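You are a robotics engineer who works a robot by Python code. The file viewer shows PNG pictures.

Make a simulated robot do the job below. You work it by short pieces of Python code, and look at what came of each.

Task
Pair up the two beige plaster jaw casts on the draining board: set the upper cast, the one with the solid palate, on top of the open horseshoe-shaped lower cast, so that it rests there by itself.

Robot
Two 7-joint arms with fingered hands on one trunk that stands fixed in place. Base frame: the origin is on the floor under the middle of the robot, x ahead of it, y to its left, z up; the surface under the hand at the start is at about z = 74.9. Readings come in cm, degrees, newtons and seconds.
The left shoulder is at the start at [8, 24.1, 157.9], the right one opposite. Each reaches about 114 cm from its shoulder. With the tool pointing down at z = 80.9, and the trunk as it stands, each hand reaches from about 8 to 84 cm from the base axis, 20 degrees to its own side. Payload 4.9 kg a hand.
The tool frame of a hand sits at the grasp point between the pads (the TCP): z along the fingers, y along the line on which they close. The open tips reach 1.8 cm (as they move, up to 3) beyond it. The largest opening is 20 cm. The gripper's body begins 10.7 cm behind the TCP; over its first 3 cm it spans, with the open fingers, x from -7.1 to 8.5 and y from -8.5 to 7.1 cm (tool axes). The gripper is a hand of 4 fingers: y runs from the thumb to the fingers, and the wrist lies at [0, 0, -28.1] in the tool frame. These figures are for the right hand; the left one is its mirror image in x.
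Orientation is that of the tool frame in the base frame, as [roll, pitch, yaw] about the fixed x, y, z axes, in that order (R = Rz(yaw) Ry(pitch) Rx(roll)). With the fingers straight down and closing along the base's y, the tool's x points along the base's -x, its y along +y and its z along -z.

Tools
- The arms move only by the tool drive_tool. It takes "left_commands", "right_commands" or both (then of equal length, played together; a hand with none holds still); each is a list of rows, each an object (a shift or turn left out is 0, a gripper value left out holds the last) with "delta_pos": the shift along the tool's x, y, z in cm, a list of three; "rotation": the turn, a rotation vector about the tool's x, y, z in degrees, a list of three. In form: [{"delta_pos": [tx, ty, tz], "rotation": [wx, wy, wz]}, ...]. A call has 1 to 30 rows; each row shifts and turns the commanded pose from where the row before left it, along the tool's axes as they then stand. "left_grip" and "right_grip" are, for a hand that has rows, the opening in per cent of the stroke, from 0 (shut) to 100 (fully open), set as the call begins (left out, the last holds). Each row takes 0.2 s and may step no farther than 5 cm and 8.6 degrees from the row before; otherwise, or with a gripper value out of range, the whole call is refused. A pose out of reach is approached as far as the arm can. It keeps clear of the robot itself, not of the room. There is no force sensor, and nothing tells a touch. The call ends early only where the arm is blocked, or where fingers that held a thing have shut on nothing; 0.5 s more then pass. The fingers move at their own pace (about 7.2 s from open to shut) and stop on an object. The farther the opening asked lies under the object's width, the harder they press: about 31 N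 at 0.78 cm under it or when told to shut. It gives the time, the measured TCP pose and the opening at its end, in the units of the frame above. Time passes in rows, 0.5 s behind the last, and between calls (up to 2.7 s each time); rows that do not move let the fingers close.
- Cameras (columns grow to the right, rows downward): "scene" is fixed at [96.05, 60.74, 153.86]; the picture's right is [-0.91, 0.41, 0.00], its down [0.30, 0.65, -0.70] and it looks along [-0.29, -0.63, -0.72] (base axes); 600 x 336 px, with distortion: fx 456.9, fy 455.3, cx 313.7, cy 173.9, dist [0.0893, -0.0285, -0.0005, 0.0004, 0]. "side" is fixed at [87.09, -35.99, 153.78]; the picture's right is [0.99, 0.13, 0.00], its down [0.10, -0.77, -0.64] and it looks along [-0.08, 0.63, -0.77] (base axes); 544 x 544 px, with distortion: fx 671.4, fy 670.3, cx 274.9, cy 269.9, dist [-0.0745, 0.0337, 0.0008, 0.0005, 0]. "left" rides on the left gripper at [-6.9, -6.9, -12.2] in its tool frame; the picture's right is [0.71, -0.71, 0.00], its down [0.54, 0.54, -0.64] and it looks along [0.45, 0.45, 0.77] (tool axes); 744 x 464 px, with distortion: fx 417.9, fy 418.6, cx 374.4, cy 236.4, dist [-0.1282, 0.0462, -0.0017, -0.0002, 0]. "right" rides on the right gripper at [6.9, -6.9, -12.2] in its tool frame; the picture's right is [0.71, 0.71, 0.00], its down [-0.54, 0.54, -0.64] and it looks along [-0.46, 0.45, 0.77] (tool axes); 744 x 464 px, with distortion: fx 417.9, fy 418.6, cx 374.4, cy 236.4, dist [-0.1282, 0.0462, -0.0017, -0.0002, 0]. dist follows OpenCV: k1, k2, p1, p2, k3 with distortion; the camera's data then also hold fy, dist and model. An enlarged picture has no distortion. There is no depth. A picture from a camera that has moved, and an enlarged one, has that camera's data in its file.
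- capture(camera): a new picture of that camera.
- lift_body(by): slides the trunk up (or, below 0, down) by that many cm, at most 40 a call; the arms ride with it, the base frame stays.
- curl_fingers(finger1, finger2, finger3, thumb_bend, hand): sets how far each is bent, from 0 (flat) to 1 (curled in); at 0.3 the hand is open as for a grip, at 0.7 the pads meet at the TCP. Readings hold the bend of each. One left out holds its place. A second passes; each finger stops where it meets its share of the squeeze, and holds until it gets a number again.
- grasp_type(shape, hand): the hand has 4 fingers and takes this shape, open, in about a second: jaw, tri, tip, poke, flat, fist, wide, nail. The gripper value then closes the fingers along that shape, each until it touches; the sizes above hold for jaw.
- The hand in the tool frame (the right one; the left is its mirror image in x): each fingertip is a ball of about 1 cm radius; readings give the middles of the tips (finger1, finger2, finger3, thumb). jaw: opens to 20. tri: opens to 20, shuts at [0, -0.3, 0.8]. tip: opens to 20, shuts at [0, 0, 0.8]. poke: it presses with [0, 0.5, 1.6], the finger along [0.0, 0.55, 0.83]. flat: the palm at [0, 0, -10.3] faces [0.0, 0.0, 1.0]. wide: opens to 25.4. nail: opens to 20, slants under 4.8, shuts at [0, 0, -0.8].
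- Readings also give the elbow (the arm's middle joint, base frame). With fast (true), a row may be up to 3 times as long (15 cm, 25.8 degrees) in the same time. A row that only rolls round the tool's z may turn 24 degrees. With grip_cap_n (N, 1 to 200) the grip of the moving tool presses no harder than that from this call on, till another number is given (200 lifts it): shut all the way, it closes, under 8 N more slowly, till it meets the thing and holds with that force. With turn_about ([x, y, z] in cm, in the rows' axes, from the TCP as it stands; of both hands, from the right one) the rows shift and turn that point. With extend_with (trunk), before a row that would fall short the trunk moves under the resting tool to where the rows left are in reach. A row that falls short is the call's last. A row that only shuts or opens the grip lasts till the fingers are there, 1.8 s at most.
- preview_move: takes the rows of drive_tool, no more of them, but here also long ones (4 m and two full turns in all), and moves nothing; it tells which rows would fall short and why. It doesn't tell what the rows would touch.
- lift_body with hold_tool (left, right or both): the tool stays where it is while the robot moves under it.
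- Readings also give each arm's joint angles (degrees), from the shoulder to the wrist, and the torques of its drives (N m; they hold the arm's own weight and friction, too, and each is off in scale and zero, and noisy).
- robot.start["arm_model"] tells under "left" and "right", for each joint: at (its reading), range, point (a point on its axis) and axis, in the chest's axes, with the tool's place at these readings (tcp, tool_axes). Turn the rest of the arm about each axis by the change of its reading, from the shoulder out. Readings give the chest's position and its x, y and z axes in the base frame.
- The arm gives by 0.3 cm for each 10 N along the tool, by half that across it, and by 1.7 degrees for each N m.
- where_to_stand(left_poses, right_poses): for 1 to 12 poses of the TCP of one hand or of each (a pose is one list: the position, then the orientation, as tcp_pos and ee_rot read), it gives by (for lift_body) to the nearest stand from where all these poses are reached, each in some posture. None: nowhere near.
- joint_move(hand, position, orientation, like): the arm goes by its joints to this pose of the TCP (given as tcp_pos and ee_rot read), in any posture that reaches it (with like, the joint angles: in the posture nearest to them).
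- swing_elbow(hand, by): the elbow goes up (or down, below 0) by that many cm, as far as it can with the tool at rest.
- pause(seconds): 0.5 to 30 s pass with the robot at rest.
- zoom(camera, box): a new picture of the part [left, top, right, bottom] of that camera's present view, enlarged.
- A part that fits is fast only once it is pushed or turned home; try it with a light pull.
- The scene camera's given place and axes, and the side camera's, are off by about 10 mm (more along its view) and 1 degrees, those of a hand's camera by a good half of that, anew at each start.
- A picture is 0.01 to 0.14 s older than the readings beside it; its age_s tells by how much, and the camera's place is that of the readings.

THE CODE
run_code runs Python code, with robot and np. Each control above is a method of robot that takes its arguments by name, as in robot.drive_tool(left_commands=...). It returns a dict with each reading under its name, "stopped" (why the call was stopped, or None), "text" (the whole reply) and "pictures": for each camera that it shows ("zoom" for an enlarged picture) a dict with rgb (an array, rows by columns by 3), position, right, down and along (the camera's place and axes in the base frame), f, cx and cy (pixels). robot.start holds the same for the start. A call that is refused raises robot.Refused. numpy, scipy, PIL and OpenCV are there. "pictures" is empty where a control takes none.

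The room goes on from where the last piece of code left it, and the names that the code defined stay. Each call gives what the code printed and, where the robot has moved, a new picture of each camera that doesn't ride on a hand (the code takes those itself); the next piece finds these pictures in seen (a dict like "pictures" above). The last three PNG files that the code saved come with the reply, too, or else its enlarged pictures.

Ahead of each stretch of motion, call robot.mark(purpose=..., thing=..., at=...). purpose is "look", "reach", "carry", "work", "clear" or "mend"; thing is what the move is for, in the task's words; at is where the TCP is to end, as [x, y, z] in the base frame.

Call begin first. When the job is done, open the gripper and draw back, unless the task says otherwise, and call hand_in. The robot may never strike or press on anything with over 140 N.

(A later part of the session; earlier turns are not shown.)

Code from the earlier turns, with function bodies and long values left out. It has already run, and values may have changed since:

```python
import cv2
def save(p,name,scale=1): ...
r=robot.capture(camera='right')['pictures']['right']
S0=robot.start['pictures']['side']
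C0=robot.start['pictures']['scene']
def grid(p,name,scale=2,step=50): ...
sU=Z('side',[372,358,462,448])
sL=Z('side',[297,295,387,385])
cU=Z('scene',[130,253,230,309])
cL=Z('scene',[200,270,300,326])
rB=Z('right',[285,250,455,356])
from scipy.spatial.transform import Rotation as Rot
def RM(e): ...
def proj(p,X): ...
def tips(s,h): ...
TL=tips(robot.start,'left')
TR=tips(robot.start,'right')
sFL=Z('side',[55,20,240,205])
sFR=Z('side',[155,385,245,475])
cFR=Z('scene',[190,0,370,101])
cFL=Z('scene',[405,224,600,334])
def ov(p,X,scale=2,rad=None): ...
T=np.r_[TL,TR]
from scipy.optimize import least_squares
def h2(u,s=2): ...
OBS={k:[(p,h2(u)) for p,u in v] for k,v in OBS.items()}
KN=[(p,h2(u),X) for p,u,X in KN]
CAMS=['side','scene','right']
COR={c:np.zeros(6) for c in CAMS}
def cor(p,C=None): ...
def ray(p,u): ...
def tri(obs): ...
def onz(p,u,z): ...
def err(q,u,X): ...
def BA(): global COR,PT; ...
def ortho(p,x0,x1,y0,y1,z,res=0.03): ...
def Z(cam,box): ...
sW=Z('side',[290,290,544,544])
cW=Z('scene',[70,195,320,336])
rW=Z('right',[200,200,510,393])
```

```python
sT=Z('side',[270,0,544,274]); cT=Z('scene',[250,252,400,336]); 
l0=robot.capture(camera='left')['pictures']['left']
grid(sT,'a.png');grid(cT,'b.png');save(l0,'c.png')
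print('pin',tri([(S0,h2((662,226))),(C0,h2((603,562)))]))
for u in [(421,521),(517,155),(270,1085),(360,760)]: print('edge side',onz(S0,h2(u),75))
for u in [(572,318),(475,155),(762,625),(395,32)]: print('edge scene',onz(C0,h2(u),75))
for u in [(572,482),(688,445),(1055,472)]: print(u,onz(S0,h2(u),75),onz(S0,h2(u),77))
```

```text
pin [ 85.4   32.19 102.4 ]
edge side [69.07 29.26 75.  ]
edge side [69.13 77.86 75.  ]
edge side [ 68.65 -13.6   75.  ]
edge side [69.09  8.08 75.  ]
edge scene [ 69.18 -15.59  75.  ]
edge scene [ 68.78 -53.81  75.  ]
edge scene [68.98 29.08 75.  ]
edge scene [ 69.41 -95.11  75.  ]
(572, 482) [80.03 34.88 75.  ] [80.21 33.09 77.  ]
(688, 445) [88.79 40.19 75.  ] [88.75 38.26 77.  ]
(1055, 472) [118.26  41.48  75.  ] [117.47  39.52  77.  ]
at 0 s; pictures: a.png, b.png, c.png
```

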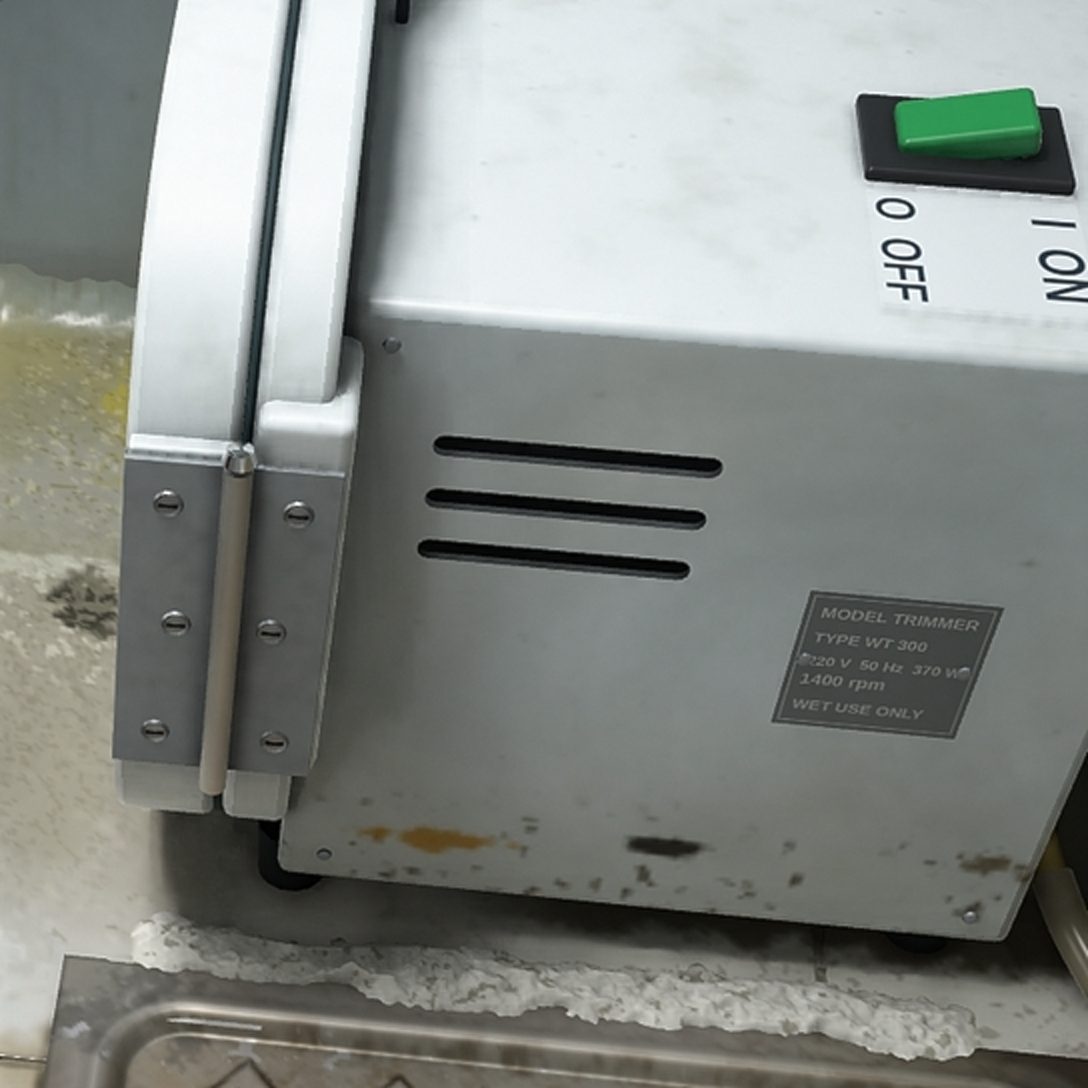

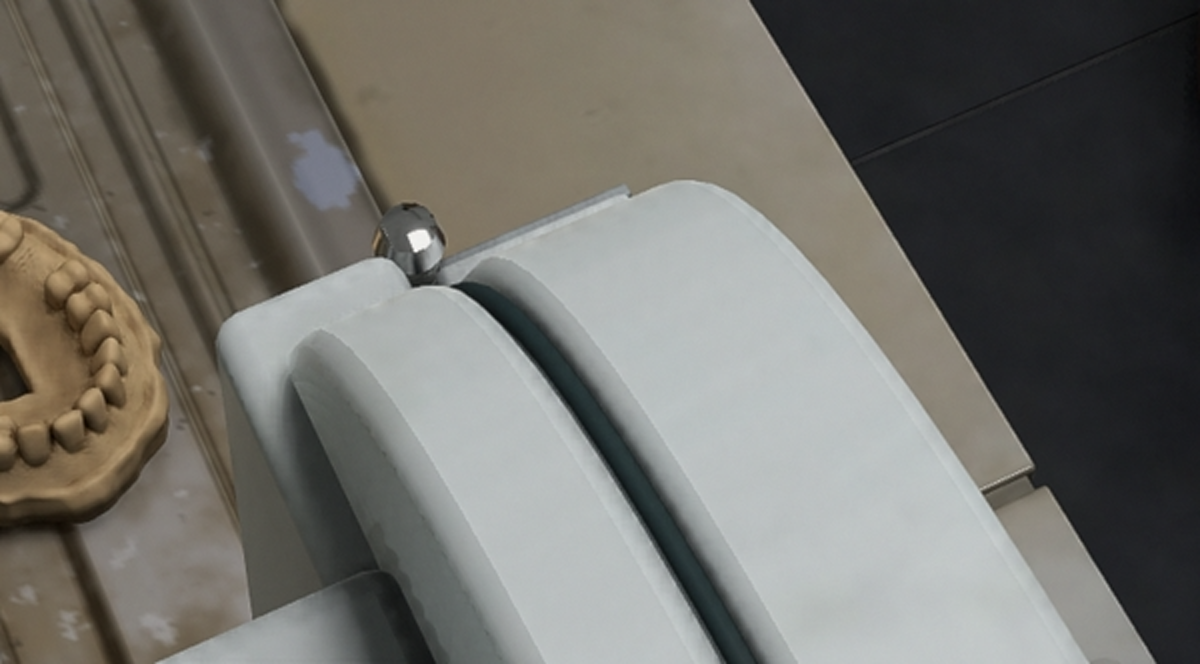

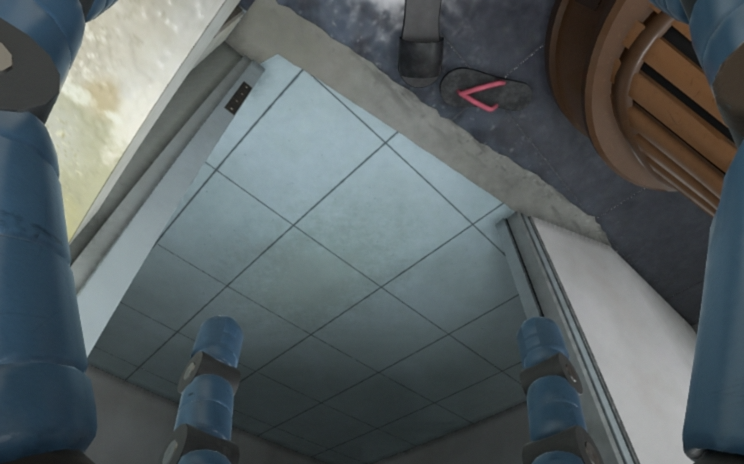

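```python
def T3(*o): 
    ob=[(p,h2(u)) for p,u in o]; X=tri(ob); return X,[round(float(np.linalg.norm(err(cor(p),u,X))),2) for p,u in ob]
LT={'can1':T3((sL,(338,343)),(cL,(742,262))),'lat1':T3((sL,(352,293)),(cL,(755,303))),'c1':T3((sL,(378,257)),(cL,(751,343))),'c2':T3((sL,(430,236)),(cL,(727,378))),
'lat2':T3((sL,(487,233)),(cL,(693,411))),'can2':T3((sL,(556,244)),(cL,(640,428))),'pm1a':T3((sL,(335,420)),(cL,(724,234))),'pm1b':T3((sL,(348,485)),(cL,(692,200))),
'pm2a':T3((sL,(612,292)),(cL,(590,440))),'pm2b':T3((sL,(665,330)),(cL,(541,438)))}
for k,v in LT.items(): print(k,v)
print('U front bump',T3((sU,(283,812)),(rB,(335,292))))
aU=(PT['U_i1']+PT['U_i2'])/2-(PT['U_mA']+PT['U_mB'])/2; print(np.degrees(np.arctan2(aU[1],aU[0])),np.degrees(np.arctan2(*(PT['U_mB']-PT['U_mA'])[1::-1]))-90)
aL=(LT['c1'][0]+LT['c2'][0])/2-(PT['L_m1']+PT['L_m2'])/2; print(np.degrees(np.arctan2(aL[1],aL[0])),np.degrees(np.arctan2(*(PT['L_m2']-PT['L_m1'])[1::-1]))+90,aL)
def orthoF(p,O,ang,z,res=0.02,h=6):
    # front is up; side axis s = front turned -90 deg is right
    f=np.array([np.cos(np.radians(ang)),np.sin(np.radians(ang))]); s=np.array([f[1],-f[0]])
    a=np.arange(-h,h,res); S,F=np.meshgrid(a,-a)
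    P=O[:2]+S[...,None]*s+F[...,None]*f
    u=proj(cor(p),np.c_[P.reshape(-1,2),np.full(S.size,z)]).astype(np.float32)
    im=cv2.remap(p['rgb'],u[:,0].reshape(S.shape),u[:,1].reshape(S.shape),cv2.INTER_CUBIC)
    o=im.copy()
    for k in range(-h,h+1):
        c=int(round((k+h)/res)); col=(255,0,0) if k==0 else (0,255,255)
        cv2.line(o,(c,0),(c,len(a)),col,1);cv2.line(o,(0,c),(len(a),c),col,1)
    return cv2.addWeighted(im,.65,o,.35,0)
fU=np.array([np.cos(np.radians(231.5)),np.sin(np.radians(231.5)),0]); OU=(PT['U_mA']+PT['U_mB'])/2+1.8*fU
fL=np.array([np.cos(np.radians(128.7)),np.sin(np.radians(128.7)),0]); OL=(PT['L_m1']+PT['L_m2'])/2+1.8*fL
print(OU,OL)
save(np.vstack([np.hstack([orthoF(p,OU,231.5,z) for p in (sU,cU,rB)]) for z in (76.1,75.0)]),'a.png')
save(np.vstack([np.hstack([orthoF(p,OL,128.7,z) for p in (sL,cL,rB)]) for z in (77.6,76.0)]),'b.png')
```

```text
can1 (array([87.51, 17.75, 78.11]), [0.0, 0.0])
lat1 (array([87.59, 18.47, 78.1 ]), [0.02, 0.01])
c1 (array([87.86, 19.05, 78.05]), [0.0, 0.0])
c2 (array([88.41, 19.44, 78.04]), [0.02, 0.02])
lat2 (array([89.06, 19.66, 77.92]), [0.02, 0.02])
can2 (array([89.87, 19.6 , 77.94]), [0.01, 0.01])
pm1a (array([87.56, 16.96, 77.73]), [0.01, 0.01])
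pm1b (array([87.79, 16.14, 77.65]), [0.0, 0.0])
pm2a (array([90.57, 19.27, 77.59]), [0.0, 0.0])
pm2b (array([91.22, 18.88, 77.5 ]), [0.01, 0.01])
U front bump (array([97.76,  5.07, 75.66]), [0.11, 0.1])
-128.6491407389453 -128.12011169170216
128.43068678088645 128.64661309094353 [-2.75  3.47  0.59]
[100.09   7.99  77.44] [89.76 17.18 77.45]
at 0 s; pictures: a.png, b.png
```

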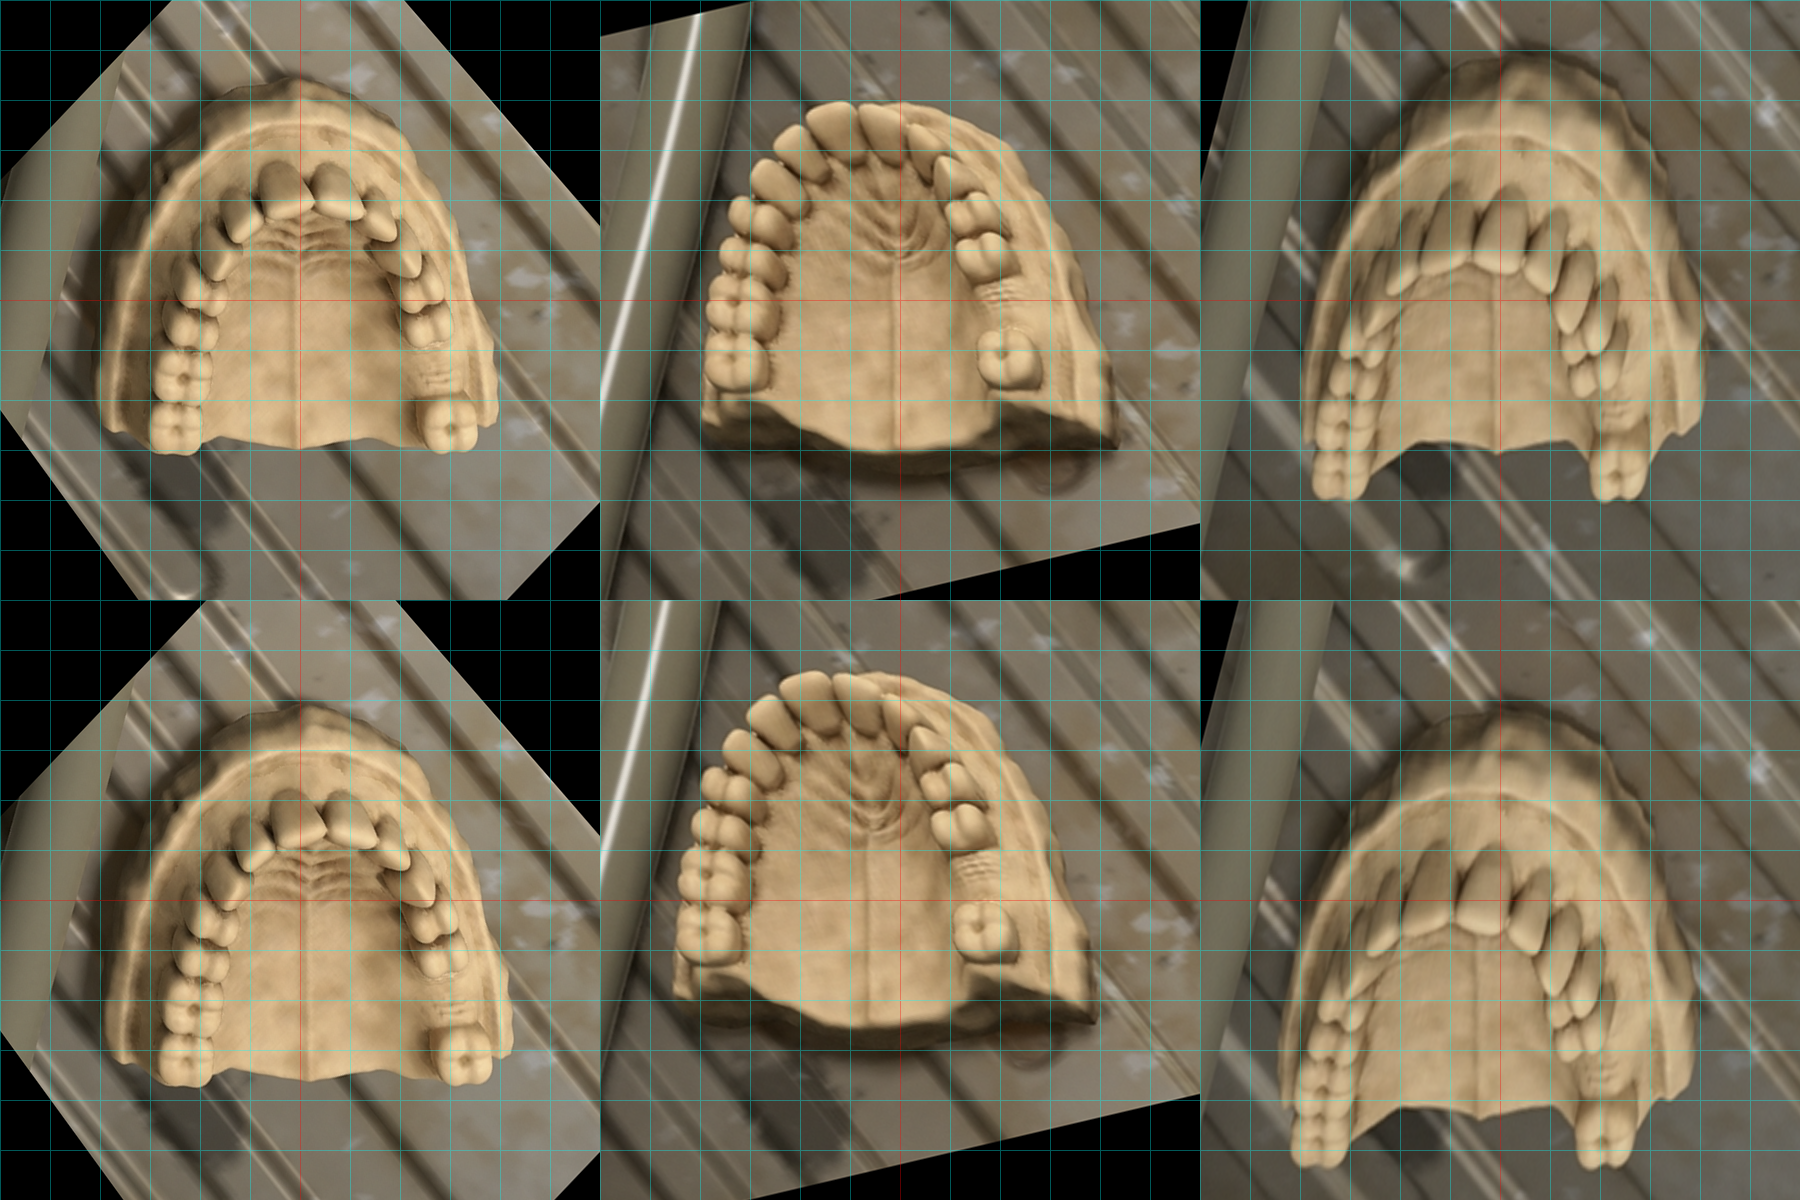

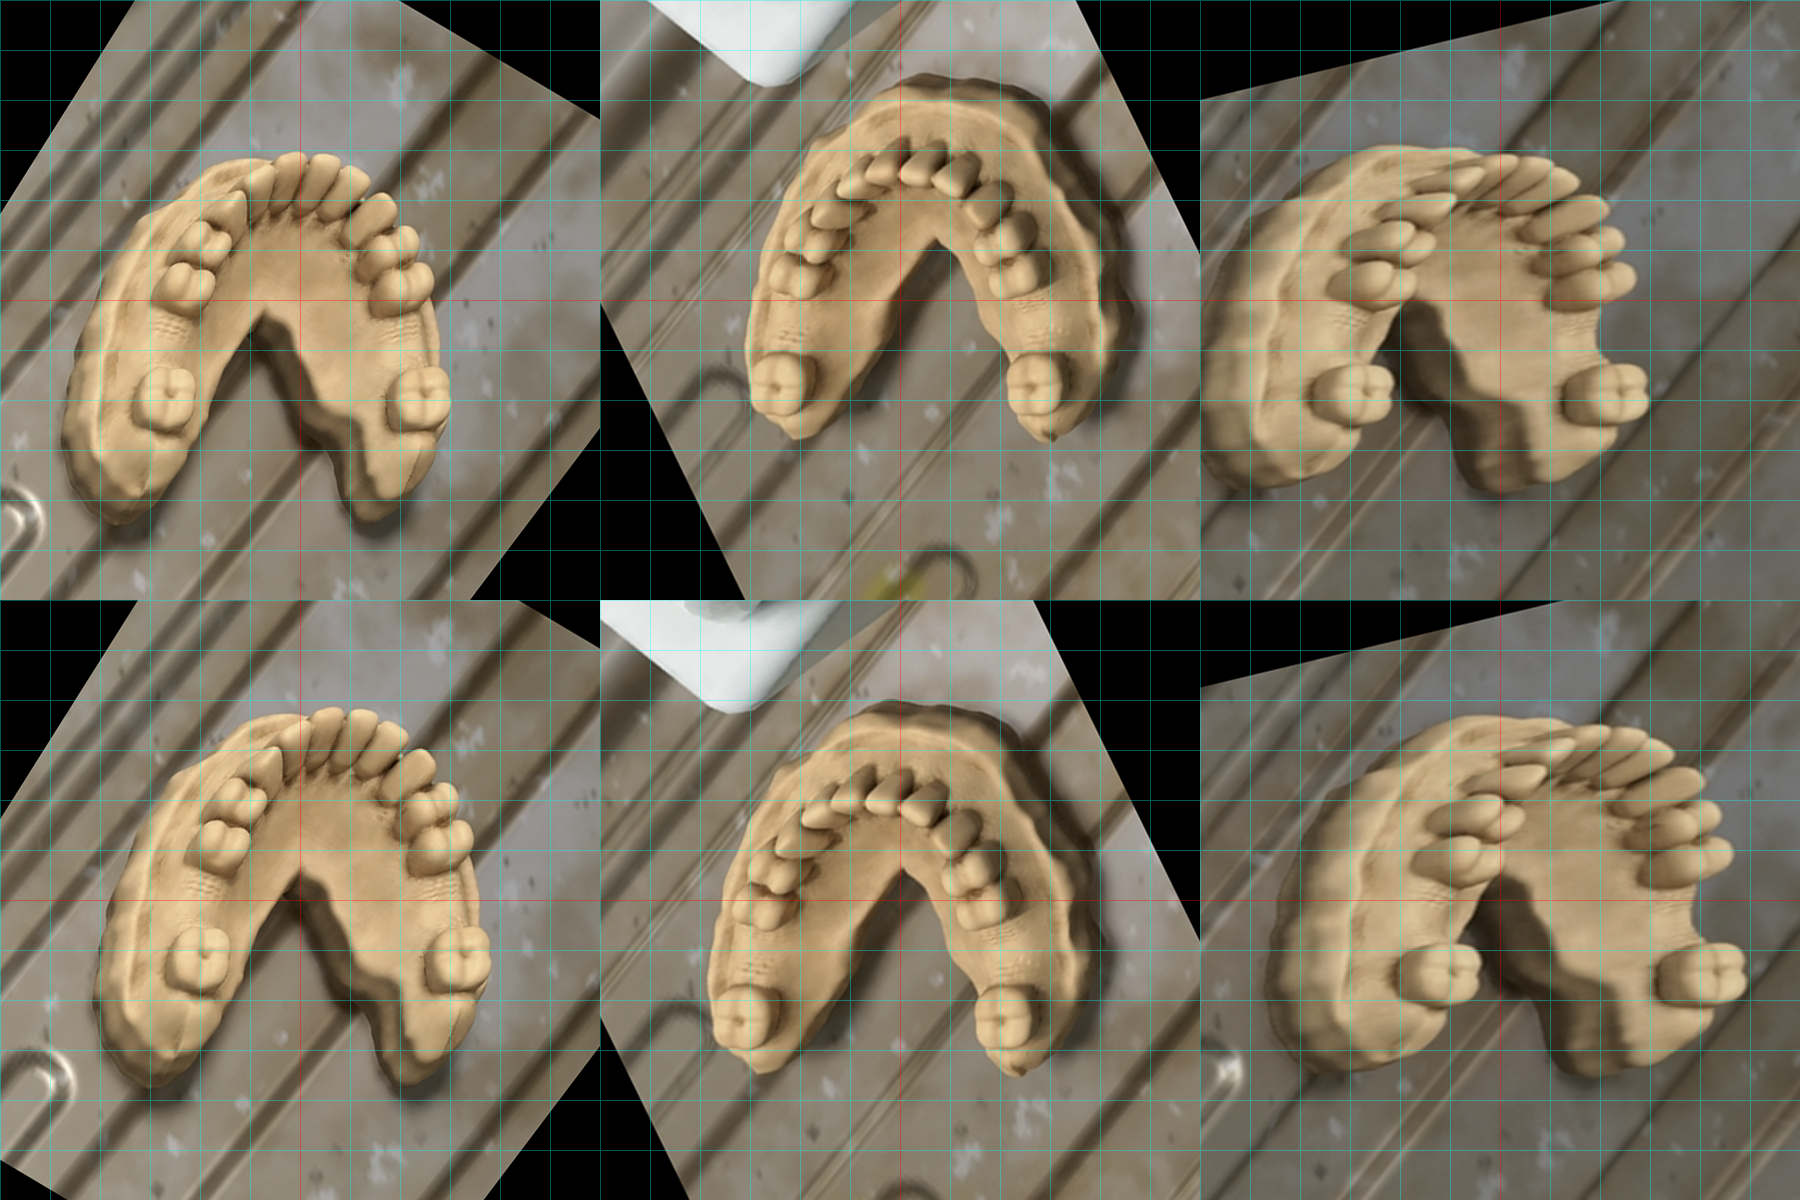

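```python
from scipy.spatial.transform import Slerp
from scipy.interpolate import CubicSpline
def dirv(a): return np.array([np.cos(np.radians(a)),np.sin(np.radians(a)),0])
def RV(v): return Rot.from_rotvec(v,degrees=True).as_matrix()
def EU(R): return Rot.from_matrix(R).as_euler('xyz',degrees=True)
def grasp_pose(Aw,ang,A,B,alpha,pitch=0):
    # Aw: world place of thumb tip; ang: heading of the cast's front; A,B tool-frame tips; alpha side lean; pitch: front up
    f=dirv(ang); y=-f; z=np.array([0,0,-1.]); x=np.cross(y,z); R0=np.c_[x,y,z]
    d=np.array(B)-np.array(A); beta=np.degrees(np.arctan2(d[2],d[1]))
    R=R0@RV([pitch,0,0])@RV([0,-alpha,0])@RV([-beta,0,0])
    return np.array(Aw)-R@np.array(A),R
def pose(s,h): return np.array(s[h+'_tcp_pos']),RM(s[h+'_ee_rot'])
def rows_from(P0,R0,path):
    out=[]
    for P,R in path:
        out.append({'delta_pos':[float(v) for v in R0.T@(P-P0)],'rotation':[float(v) for v in Rot.from_matrix(R0.T@R).as_rotvec(degrees=True)]}); P0,R0=P,R
    return out
def ease(n):
    t=np.arange(1,n+1)/n; return 0.5-0.5*np.cos(np.pi*t)
def bez(pts,t):
    pts=[np.array(p,float) for p in pts]
    while len(pts)>1: pts=[a*(1-t)+b*t for a,b in zip(pts,pts[1:])]
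    return pts[0]
def path_to(P0,R0,P1,R1,n,via=()):
    sl=Slerp([0,1],Rot.from_matrix([R0,R1]))
    return [(bez([P0,*via,P1],t),sl(min(t,1)).as_matrix()) for t in ease(n)]
def mx(rows): return max(np.linalg.norm(r['delta_pos']) for r in rows),max(np.linalg.norm(r['rotation']) for r in rows)
A=np.array([0,-.05,.77]);B=np.array([0,8.8,1.6])
Aw=OU+4.9*fU;Aw[2]=76.05
Pg,Rg=grasp_pose(Aw,231.6,A,B,13)
Al=OL+5.0*fL;Al[2]=79.4
Pp,Rp=grasp_pose(Al,128.6,A,B,13,6)
sh=np.array([8,24.1,113])
for P,R in ((Pg,Rg),(Pp,Rp)):
    W=P+R@[0,0,-28.1]; print(P,EU(R),'B',P+R@B,'wrist',W,np.linalg.norm(W-sh),'cam',P+R@[-6.9,-6.9,-12.2],'palm',P+R@[0,0,-12])
print(robot.where_to_stand(left_poses=[[*map(float,Pg),*map(float,EU(Rg))],[*map(float,Pp),*map(float,EU(Rp))]])['text'])
S=robot.start
PL,RL=pose(S,'left');PR,RR=pose(S,'right')
W1=np.array([88,6,93.])
lrows=rows_from(PL,RL,path_to(PL,RL,W1,Rg,18,via=[(68,17,94.5)]))
rrows=rows_from(PR,RR,path_to(PR,RR,np.array([52,-20,96.]),RR,18))
print(mx(lrows),mx(rrows))
print(robot.preview_move(left_commands=lrows,right_commands=rrows)['text'])
```

```text
[96.89  4.25 76.8 ] [174.64  13.   141.6 ] B [102.56  11.13  76.05] wrist [ 90.33   6.1  104.06] 84.7469326935353 cam [95.16 -4.6  89.56] palm [94.09  5.04 88.44]
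[86.8  21.15 80.15] [-179.2    12.93   39.98] B [92.15 14.18 78.47] wrist [ 91.87  24.89 107.53] 84.05454046779415 cam [79.44 23.75 93.68] palm [88.97 22.75 91.84]
by: None
(np.float64(3.9276421584434327), np.float64(3.4988591514738885)) (np.float64(1.7117758309136473), np.float64(1.757024345977198e-17))
every row is in reach
left fingertips at the last pose, as now bent (base frame): [[96.4, -0.8, 94.9], [94.6, 14.6, 93.5], [79.6, 12.5, 90.0], [81.4, -2.8, 91.4]]
right fingertips at the last pose, as now bent (base frame): [[40.8, -20.1, 95.2], [51.7, -9.2, 95.2], [62.6, -20.1, 95.2], [51.7, -31.1, 95.2]]
at 0 s; pictures: scene, side
```

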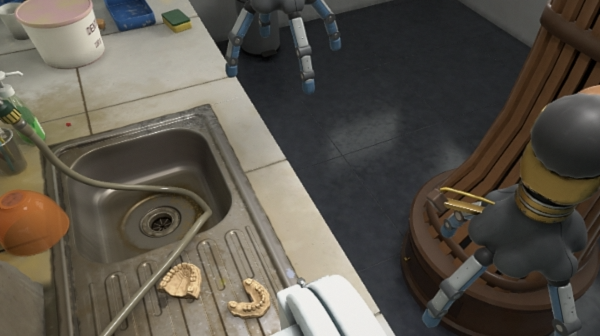

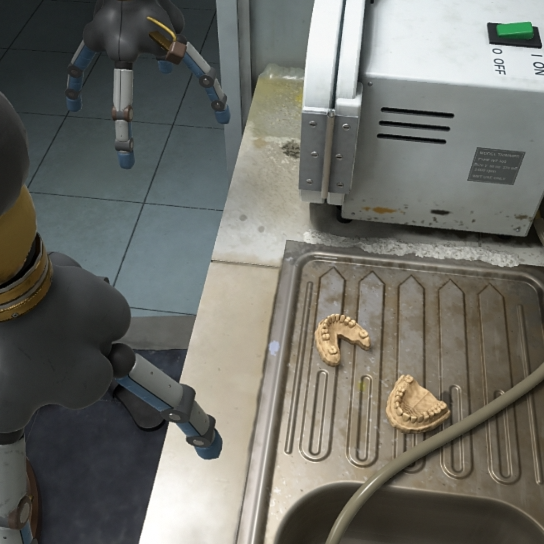

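```python
def wts(*PRs): return robot.where_to_stand(left_poses=[[*map(float,P),*map(float,EU(R))] for P,R in PRs])['text']
for dx in (0,1,2,4,6,10):
    print(dx,wts((Pg-[dx,0,0],Rg)),wts((Pp-[dx,0,0],Rp)))
for D in (40,45,50):
    up=np.array([0,0,D])
    print(D,wts((Pg+up,Rg)),wts((Pp+up,Rp)))
    print(robot.preview_move(left_commands=rows_from(PL,RL,[(W1,Rg),(Pg+up,Rg),(Pp+up,Rp)]))['text'])
```

```text
0 by: None by: None
1 by: None by: None
2 by: None by: -50.0
4 by: -50.0 by: -40.0
6 by: -50.0 by: -40.0
10 by: -50.0 by: -50.0
40 by: None by: None
every row is in reach
left fingertips at the last pose, as now bent (base frame): [[78.1, 14.0, 122.0], [93.4, 12.5, 119.5], [94.6, 27.8, 117.2], [79.3, 29.4, 119.7]]
45 by: None by: None
every row is in reach
left fingertips at the last pose, as now bent (base frame): [[78.1, 14.0, 127.0], [93.4, 12.5, 124.5], [94.6, 27.8, 122.2], [79.3, 29.4, 124.7]]
50 by: None by: None
every row is in reach
left fingertips at the last pose, as now bent (base frame): [[78.1, 14.0, 132.0], [93.4, 12.5, 129.5], [94.6, 27.8, 127.2], [79.3, 29.4, 129.7]]
at 0 s; pictures: scene, side
```

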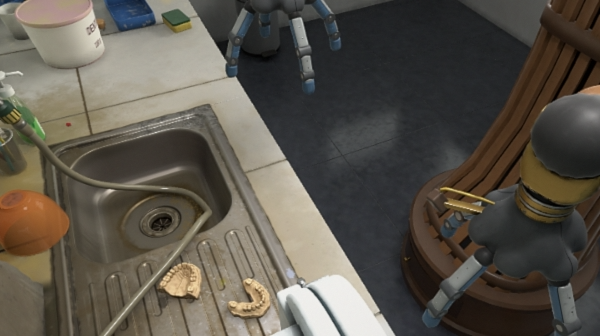

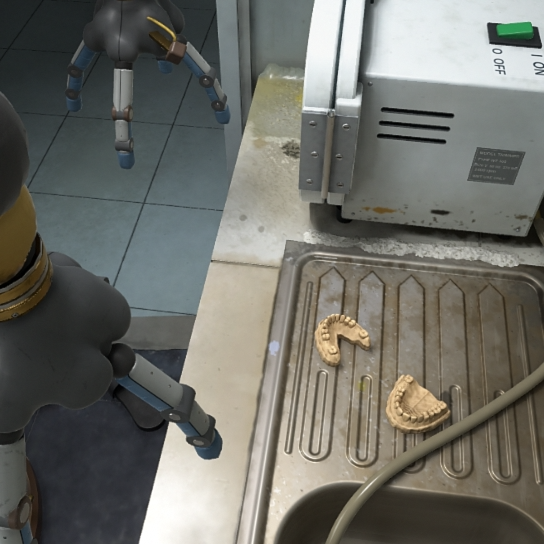

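```python
up=np.array([0,0,45])
for dx in (0.5,1,1.5,2,3):
    for nm,seq in (('g',[(W1,Rg),(Pg+up+[dx,0,0],Rg)]),('p',[(W1,Rg),(Pg+up,Rg),(Pp+up+[dx,0,0],Rp)])):
        print(dx,nm,robot.preview_move(left_commands=rows_from(PL,RL,seq))['text'].split('left fingertips')[0].strip()[:250])
```

```text
0.5 g every row is in reach
0.5 p every row is in reach
1 g every row is in reach
1 p every row is in reach
1.5 g every row is in reach
1.5 p every row is in reach
2 g every row is in reach
2 p every row is in reach
3 g left hand would fall short: row 2 (row 2: the arm is stretched; short by 3.4 cm and 0.0 degrees; no clear posture reaches the last pose from here; it does with the tool turned by [3.0, -30.0, 3.0] degrees about the base axes; with extend_with the rob
3 p every row is in reach
at 0 s; pictures: scene, side
```

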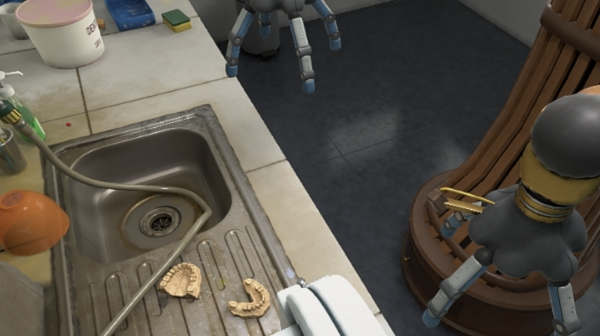

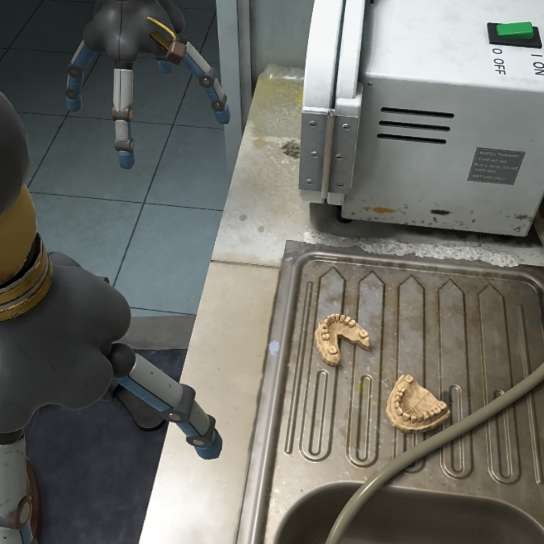

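```python
robot.mark(purpose='reach',thing='upper cast',at=[float(v) for v in Pg])
S=robot.grasp_type(shape='poke',hand='left')
print(S['text'])
p=Z('side',[55,20,240,205]);save(ov(p,tips(S,'left'),2,1),'a.png')
```

```text
t: 1.6
left_tcp_pos: [58.91, 40.4, 94.56]
left_ee_rot: [-179.8, -0.2, -180.0]
left_opening: 0.0
left_shape: poke
left_bend: [0.75, 0.75, 0.75, 0.85]
left_fingertips: [[-3.26, 0.03, -3.71], [0.04, 3.12, -3.64], [3.31, 0.02, -3.73], [0.04, 0.24, 0.72]]
left_joint angles: [12.0, 10.7, 6.7, 96.6, -1.2, -107.1, 70.9]
left_joint torques: [0.15, 23.28, -0.24, 12.86, 0.0, -0.03, 0.12]
left_elbow: [20.04, 27.31, 114.62]
right_tcp_pos: [68.36, -13.61, 104.75]
right_ee_rot: [-179.9, -0.1, -179.9]
right_opening: 19.99
right_shape: jaw
right_bend: [0.3, 0.3, 0.3, 0.3]
right_fingertips: [[10.92, -0.06, 0.79], [-0.01, 10.9, 0.85], [-10.87, 0.07, 0.81], [0.01, -11.04, 0.88]]
right_joint angles: [-22.0, 24.6, 16.4, 92.2, -7.6, -115.6, -86.3]
right_joint torques: [-1.27, 34.5, -3.17, 12.48, 0.22, -0.08, 0.3]
right_elbow: [29.18, -16.43, 119.08]
trunk travel left (down, up): [-59.7, 24.3]
chest position: [0.64, 0.07, 157.95]
chest axes: [[1.0, 0.0, -0.0039], [0.0, 1.0, -0.0009], [0.0039, 0.0009, 1.0]]
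at 2 s; pictures: scene, side, a.png
```

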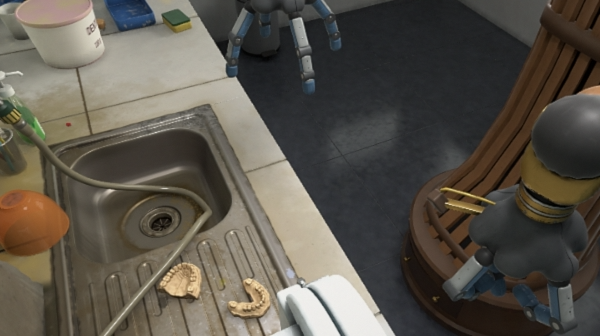

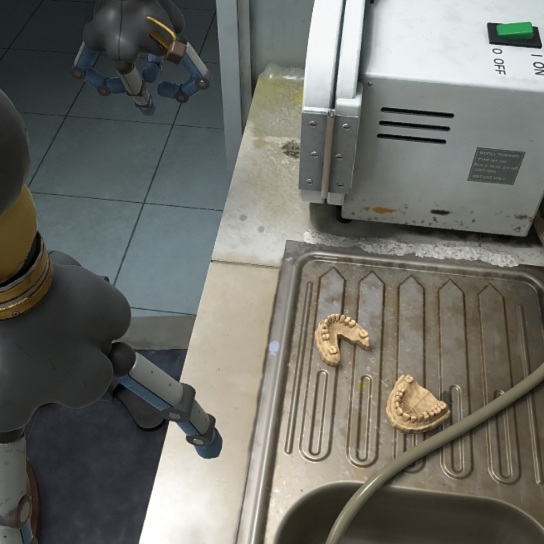

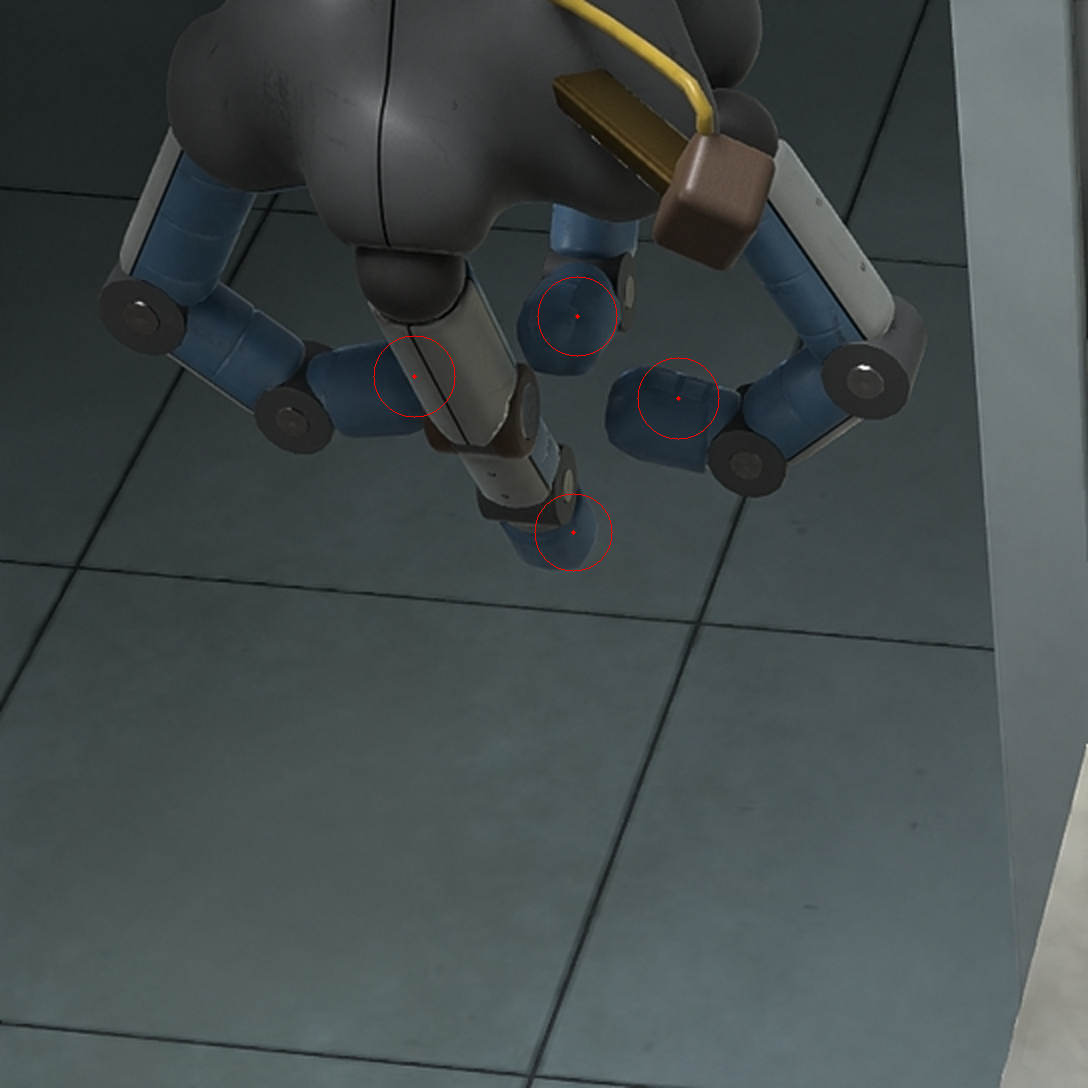

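```python
def show(S,keys=('t','stopped','left_tcp_pos','left_ee_rot','left_opening','left_bend','left_fingertips','left_joint angles','left_joint torques','left_elbow','right_tcp_pos','chest position')):
    for k in keys: print(k,S.get(k))
S=robot.curl_fingers(finger2=0.32,hand='left');show(S)
p=Z('side',[55,20,240,205]);save(ov(cor(p),tips(S,'left'),2,1),'a.png')
l=robot.capture(camera='left')['pictures']['left'];save(ov(l,tips(S,'left'),2,1),'b.png')
```

```text
t 3.6
stopped None
left_tcp_pos [58.69, 40.18, 94.69]
left_ee_rot [-179.8, -0.2, -180.0]
left_opening 4.24
left_bend [0.75, 0.55, 0.75, 0.82]
left_fingertips [[-3.45, -0.02, -3.94], [-0.05, 5.46, -0.84], [3.38, 0.0, -3.84], [-0.01, 0.11, 0.76]]
left_joint angles [12.0, 10.5, 6.7, 96.9, -1.2, -107.2, 71.1]
left_joint torques [0.56, 23.99, 0.3, 13.24, -0.11, 0.01, 0.2]
left_elbow [19.95, 27.08, 114.9]
right_tcp_pos [68.35, -13.63, 104.75]
chest position [0.63, 0.06, 157.95]
at 4 s; pictures: scene, side, a.png, b.png
```

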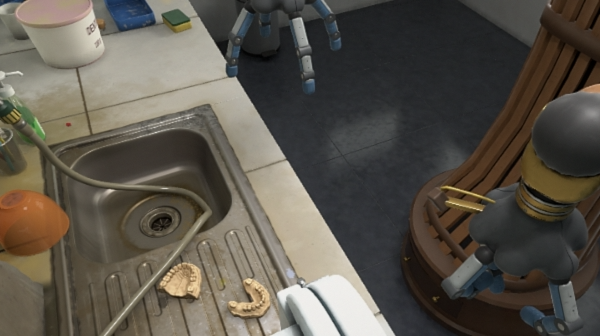

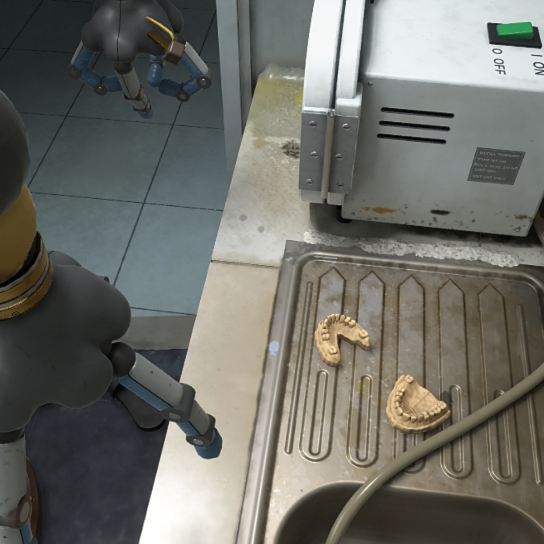

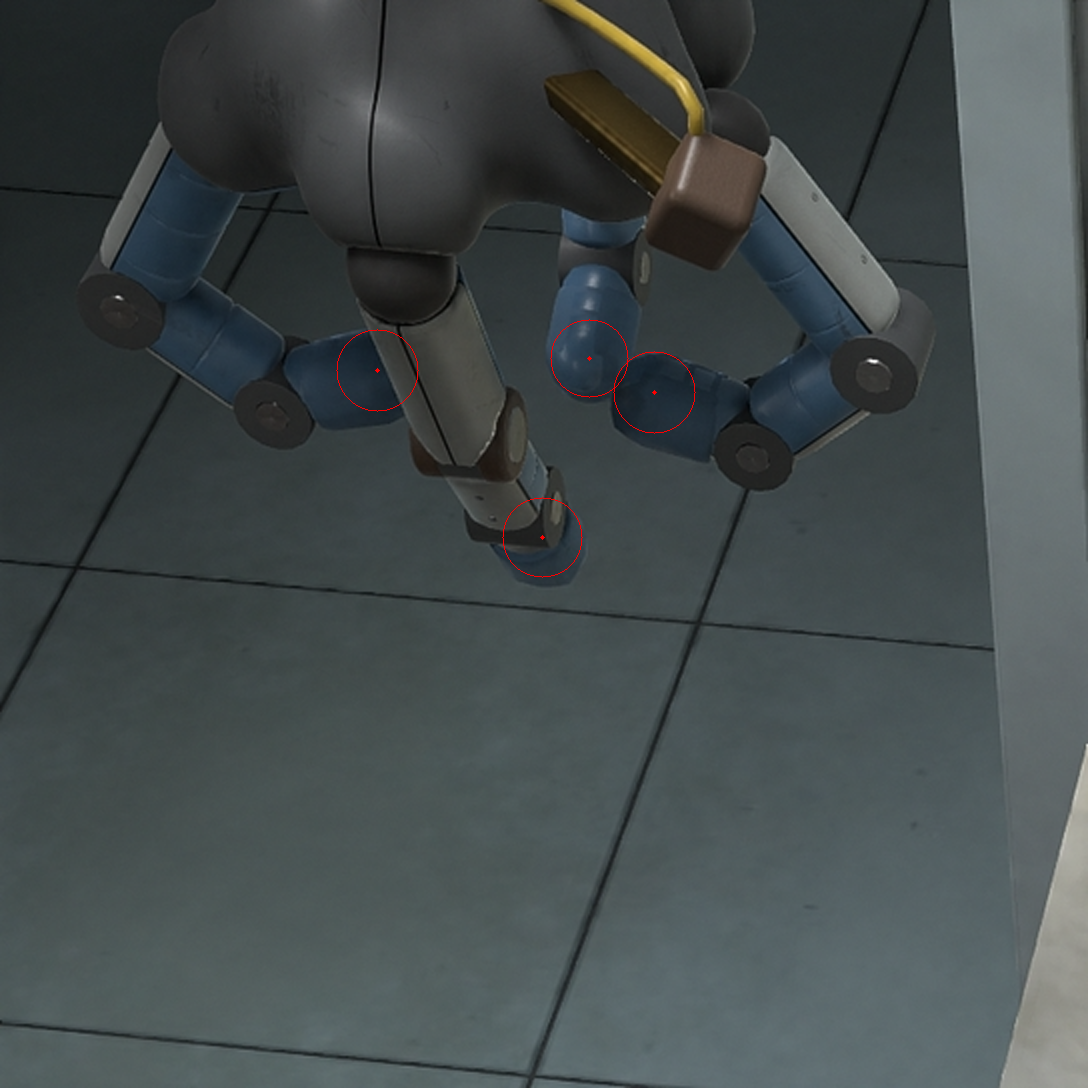

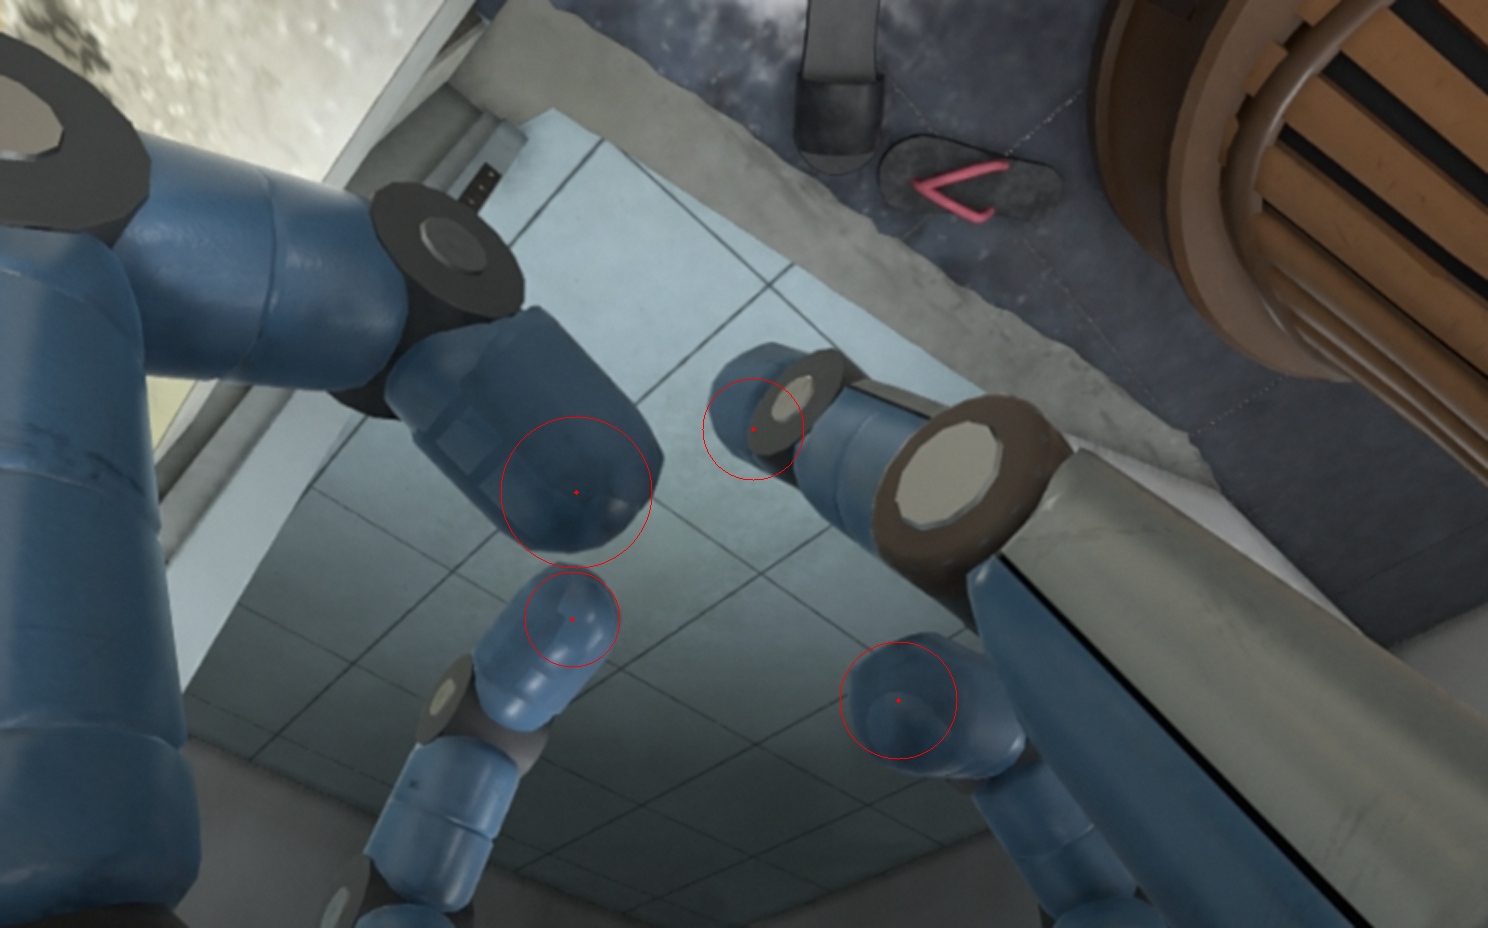

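```python
PL,RL=pose(S,'left');PR,RR=pose(S,'right')
W1=np.array([88,6,93.])
lrows=rows_from(PL,RL,path_to(PL,RL,W1,Rg,18,via=[(67,14,94.5)]))
rrows=rows_from(PR,RR,path_to(PR,RR,np.array([52,-20,96.]),RR,18))
print(mx(lrows))
robot.mark(purpose='reach',thing='upper cast',at=[float(v) for v in Pg])
S=robot.drive_tool(left_commands=lrows,right_commands=rrows,grip_cap_n=12);show(S)
print(S['pictures'].keys())
S1=S
l1=robot.capture(camera='left')['pictures']['left'];save(ov(l1,tips(S,'left'),2,1),'b.png')
```

```text
(np.float64(3.9567928063421047), np.float64(3.4990723104619392))
t 8.5
stopped None
left_tcp_pos [88.19, 6.01, 92.95]
left_ee_rot [174.4, 13.0, 141.6]
left_opening 4.24
left_bend [0.75, 0.39, 0.75, 0.82]
left_fingertips [[-3.45, -0.02, -3.94], [-0.04, 8.93, 0.8], [3.38, 0.0, -3.84], [-0.01, 0.11, 0.76]]
left_joint angles [-10.0, 44.1, -6.7, 40.5, 4.8, -70.0, 66.7]
left_joint torques [0.63, 40.5, 1.42, 13.62, -0.2, 0.52, 0.16]
left_elbow [41.57, 17.63, 129.14]
right_tcp_pos [51.78, -20.15, 96.02]
chest position [0.67, -0.03, 157.96]
dict_keys([])
at 8 s; pictures: scene, side, b.png
```

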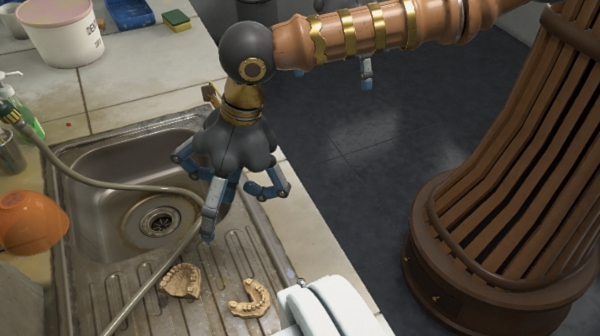

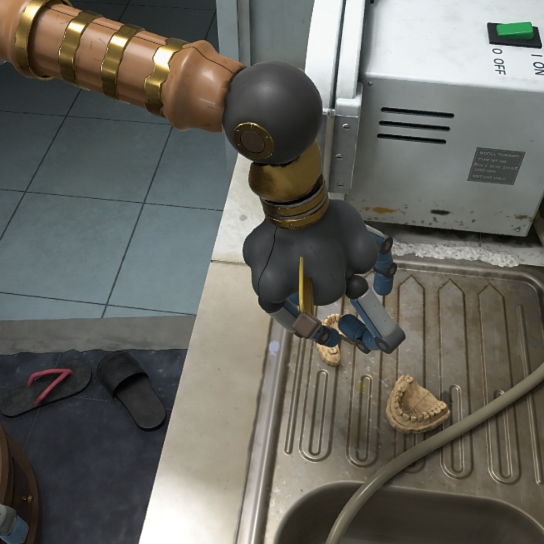

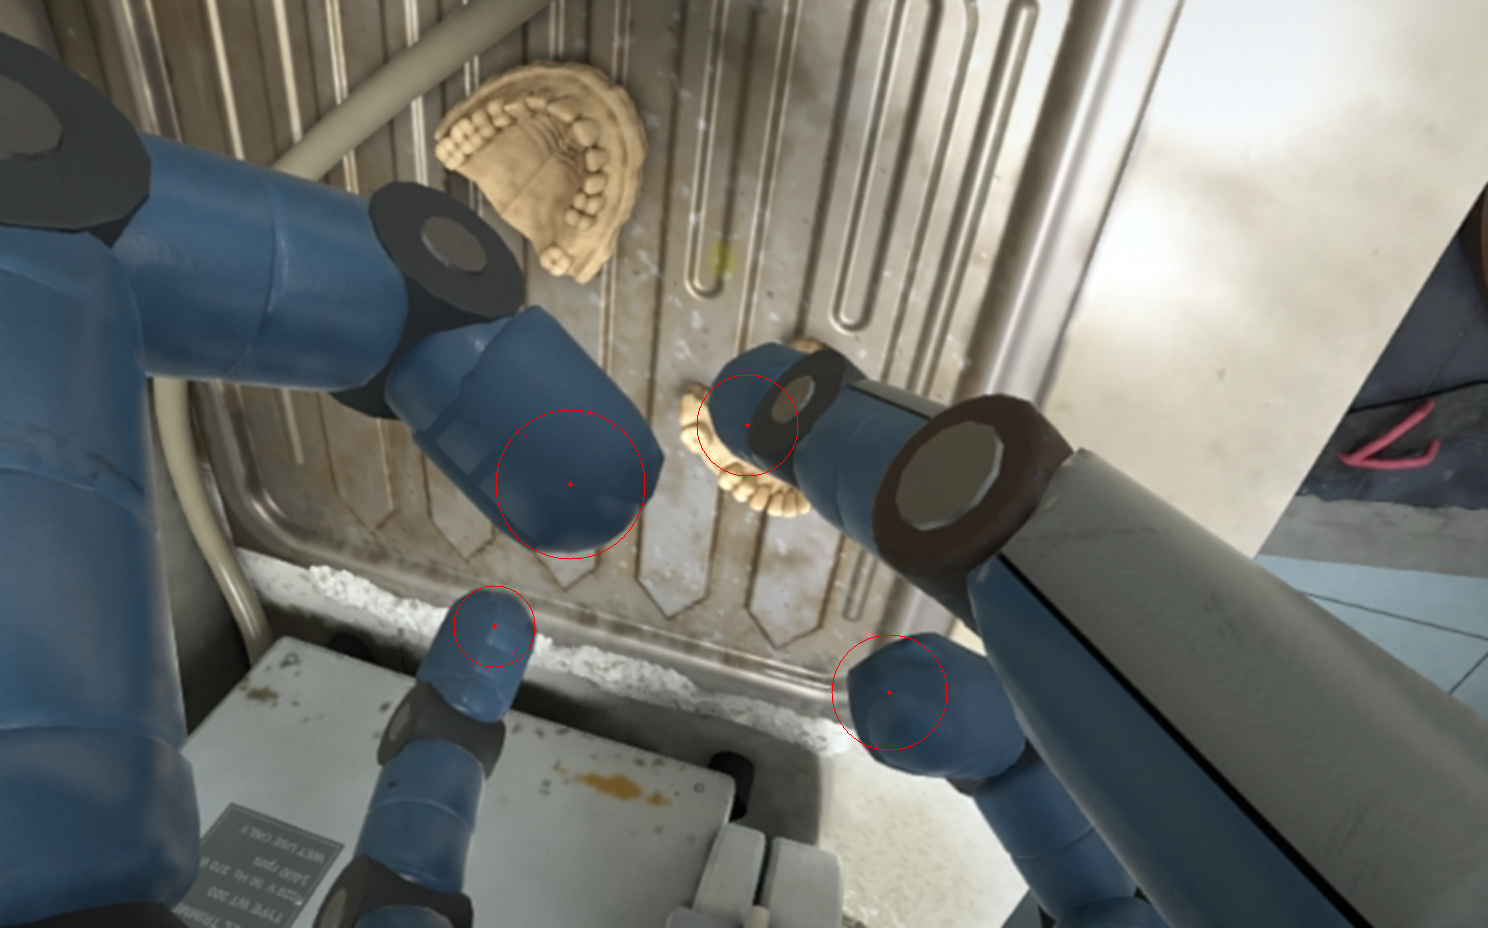

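```python
l1U=Z('left',[180,15,400,152]); l1L=Z('left',[280,130,500,267]); s1H=Z('side',[230,200,410,380]); c1H=Z('scene',[120,120,340,243])
grid(l1U,'a.png');grid(l1L,'b.png')
S=robot.lift_body(by=-39,hold_tool='left');show(S)
```

```text
t 14.7
stopped None
left_tcp_pos [88.05, 6.05, 93.06]
left_ee_rot [174.4, 13.1, 141.6]
left_opening 4.24
left_bend [0.75, 0.32, 0.75, 0.82]
left_fingertips [[-3.45, -0.02, -3.94], [-0.03, 10.54, 0.83], [3.38, 0.0, -3.84], [-0.01, 0.11, 0.76]]
left_joint angles [-8.6, 57.3, -6.9, 71.5, 6.8, -114.0, 69.0]
left_joint torques [0.23, 44.13, 1.7, 12.16, -0.11, 0.52, 0.2]
left_elbow [47.31, 17.47, 97.97]
right_tcp_pos [51.85, -20.12, 57.15]
chest position [0.53, -0.03, 118.95]
at 15 s; pictures: scene, side, a.png, b.png
```

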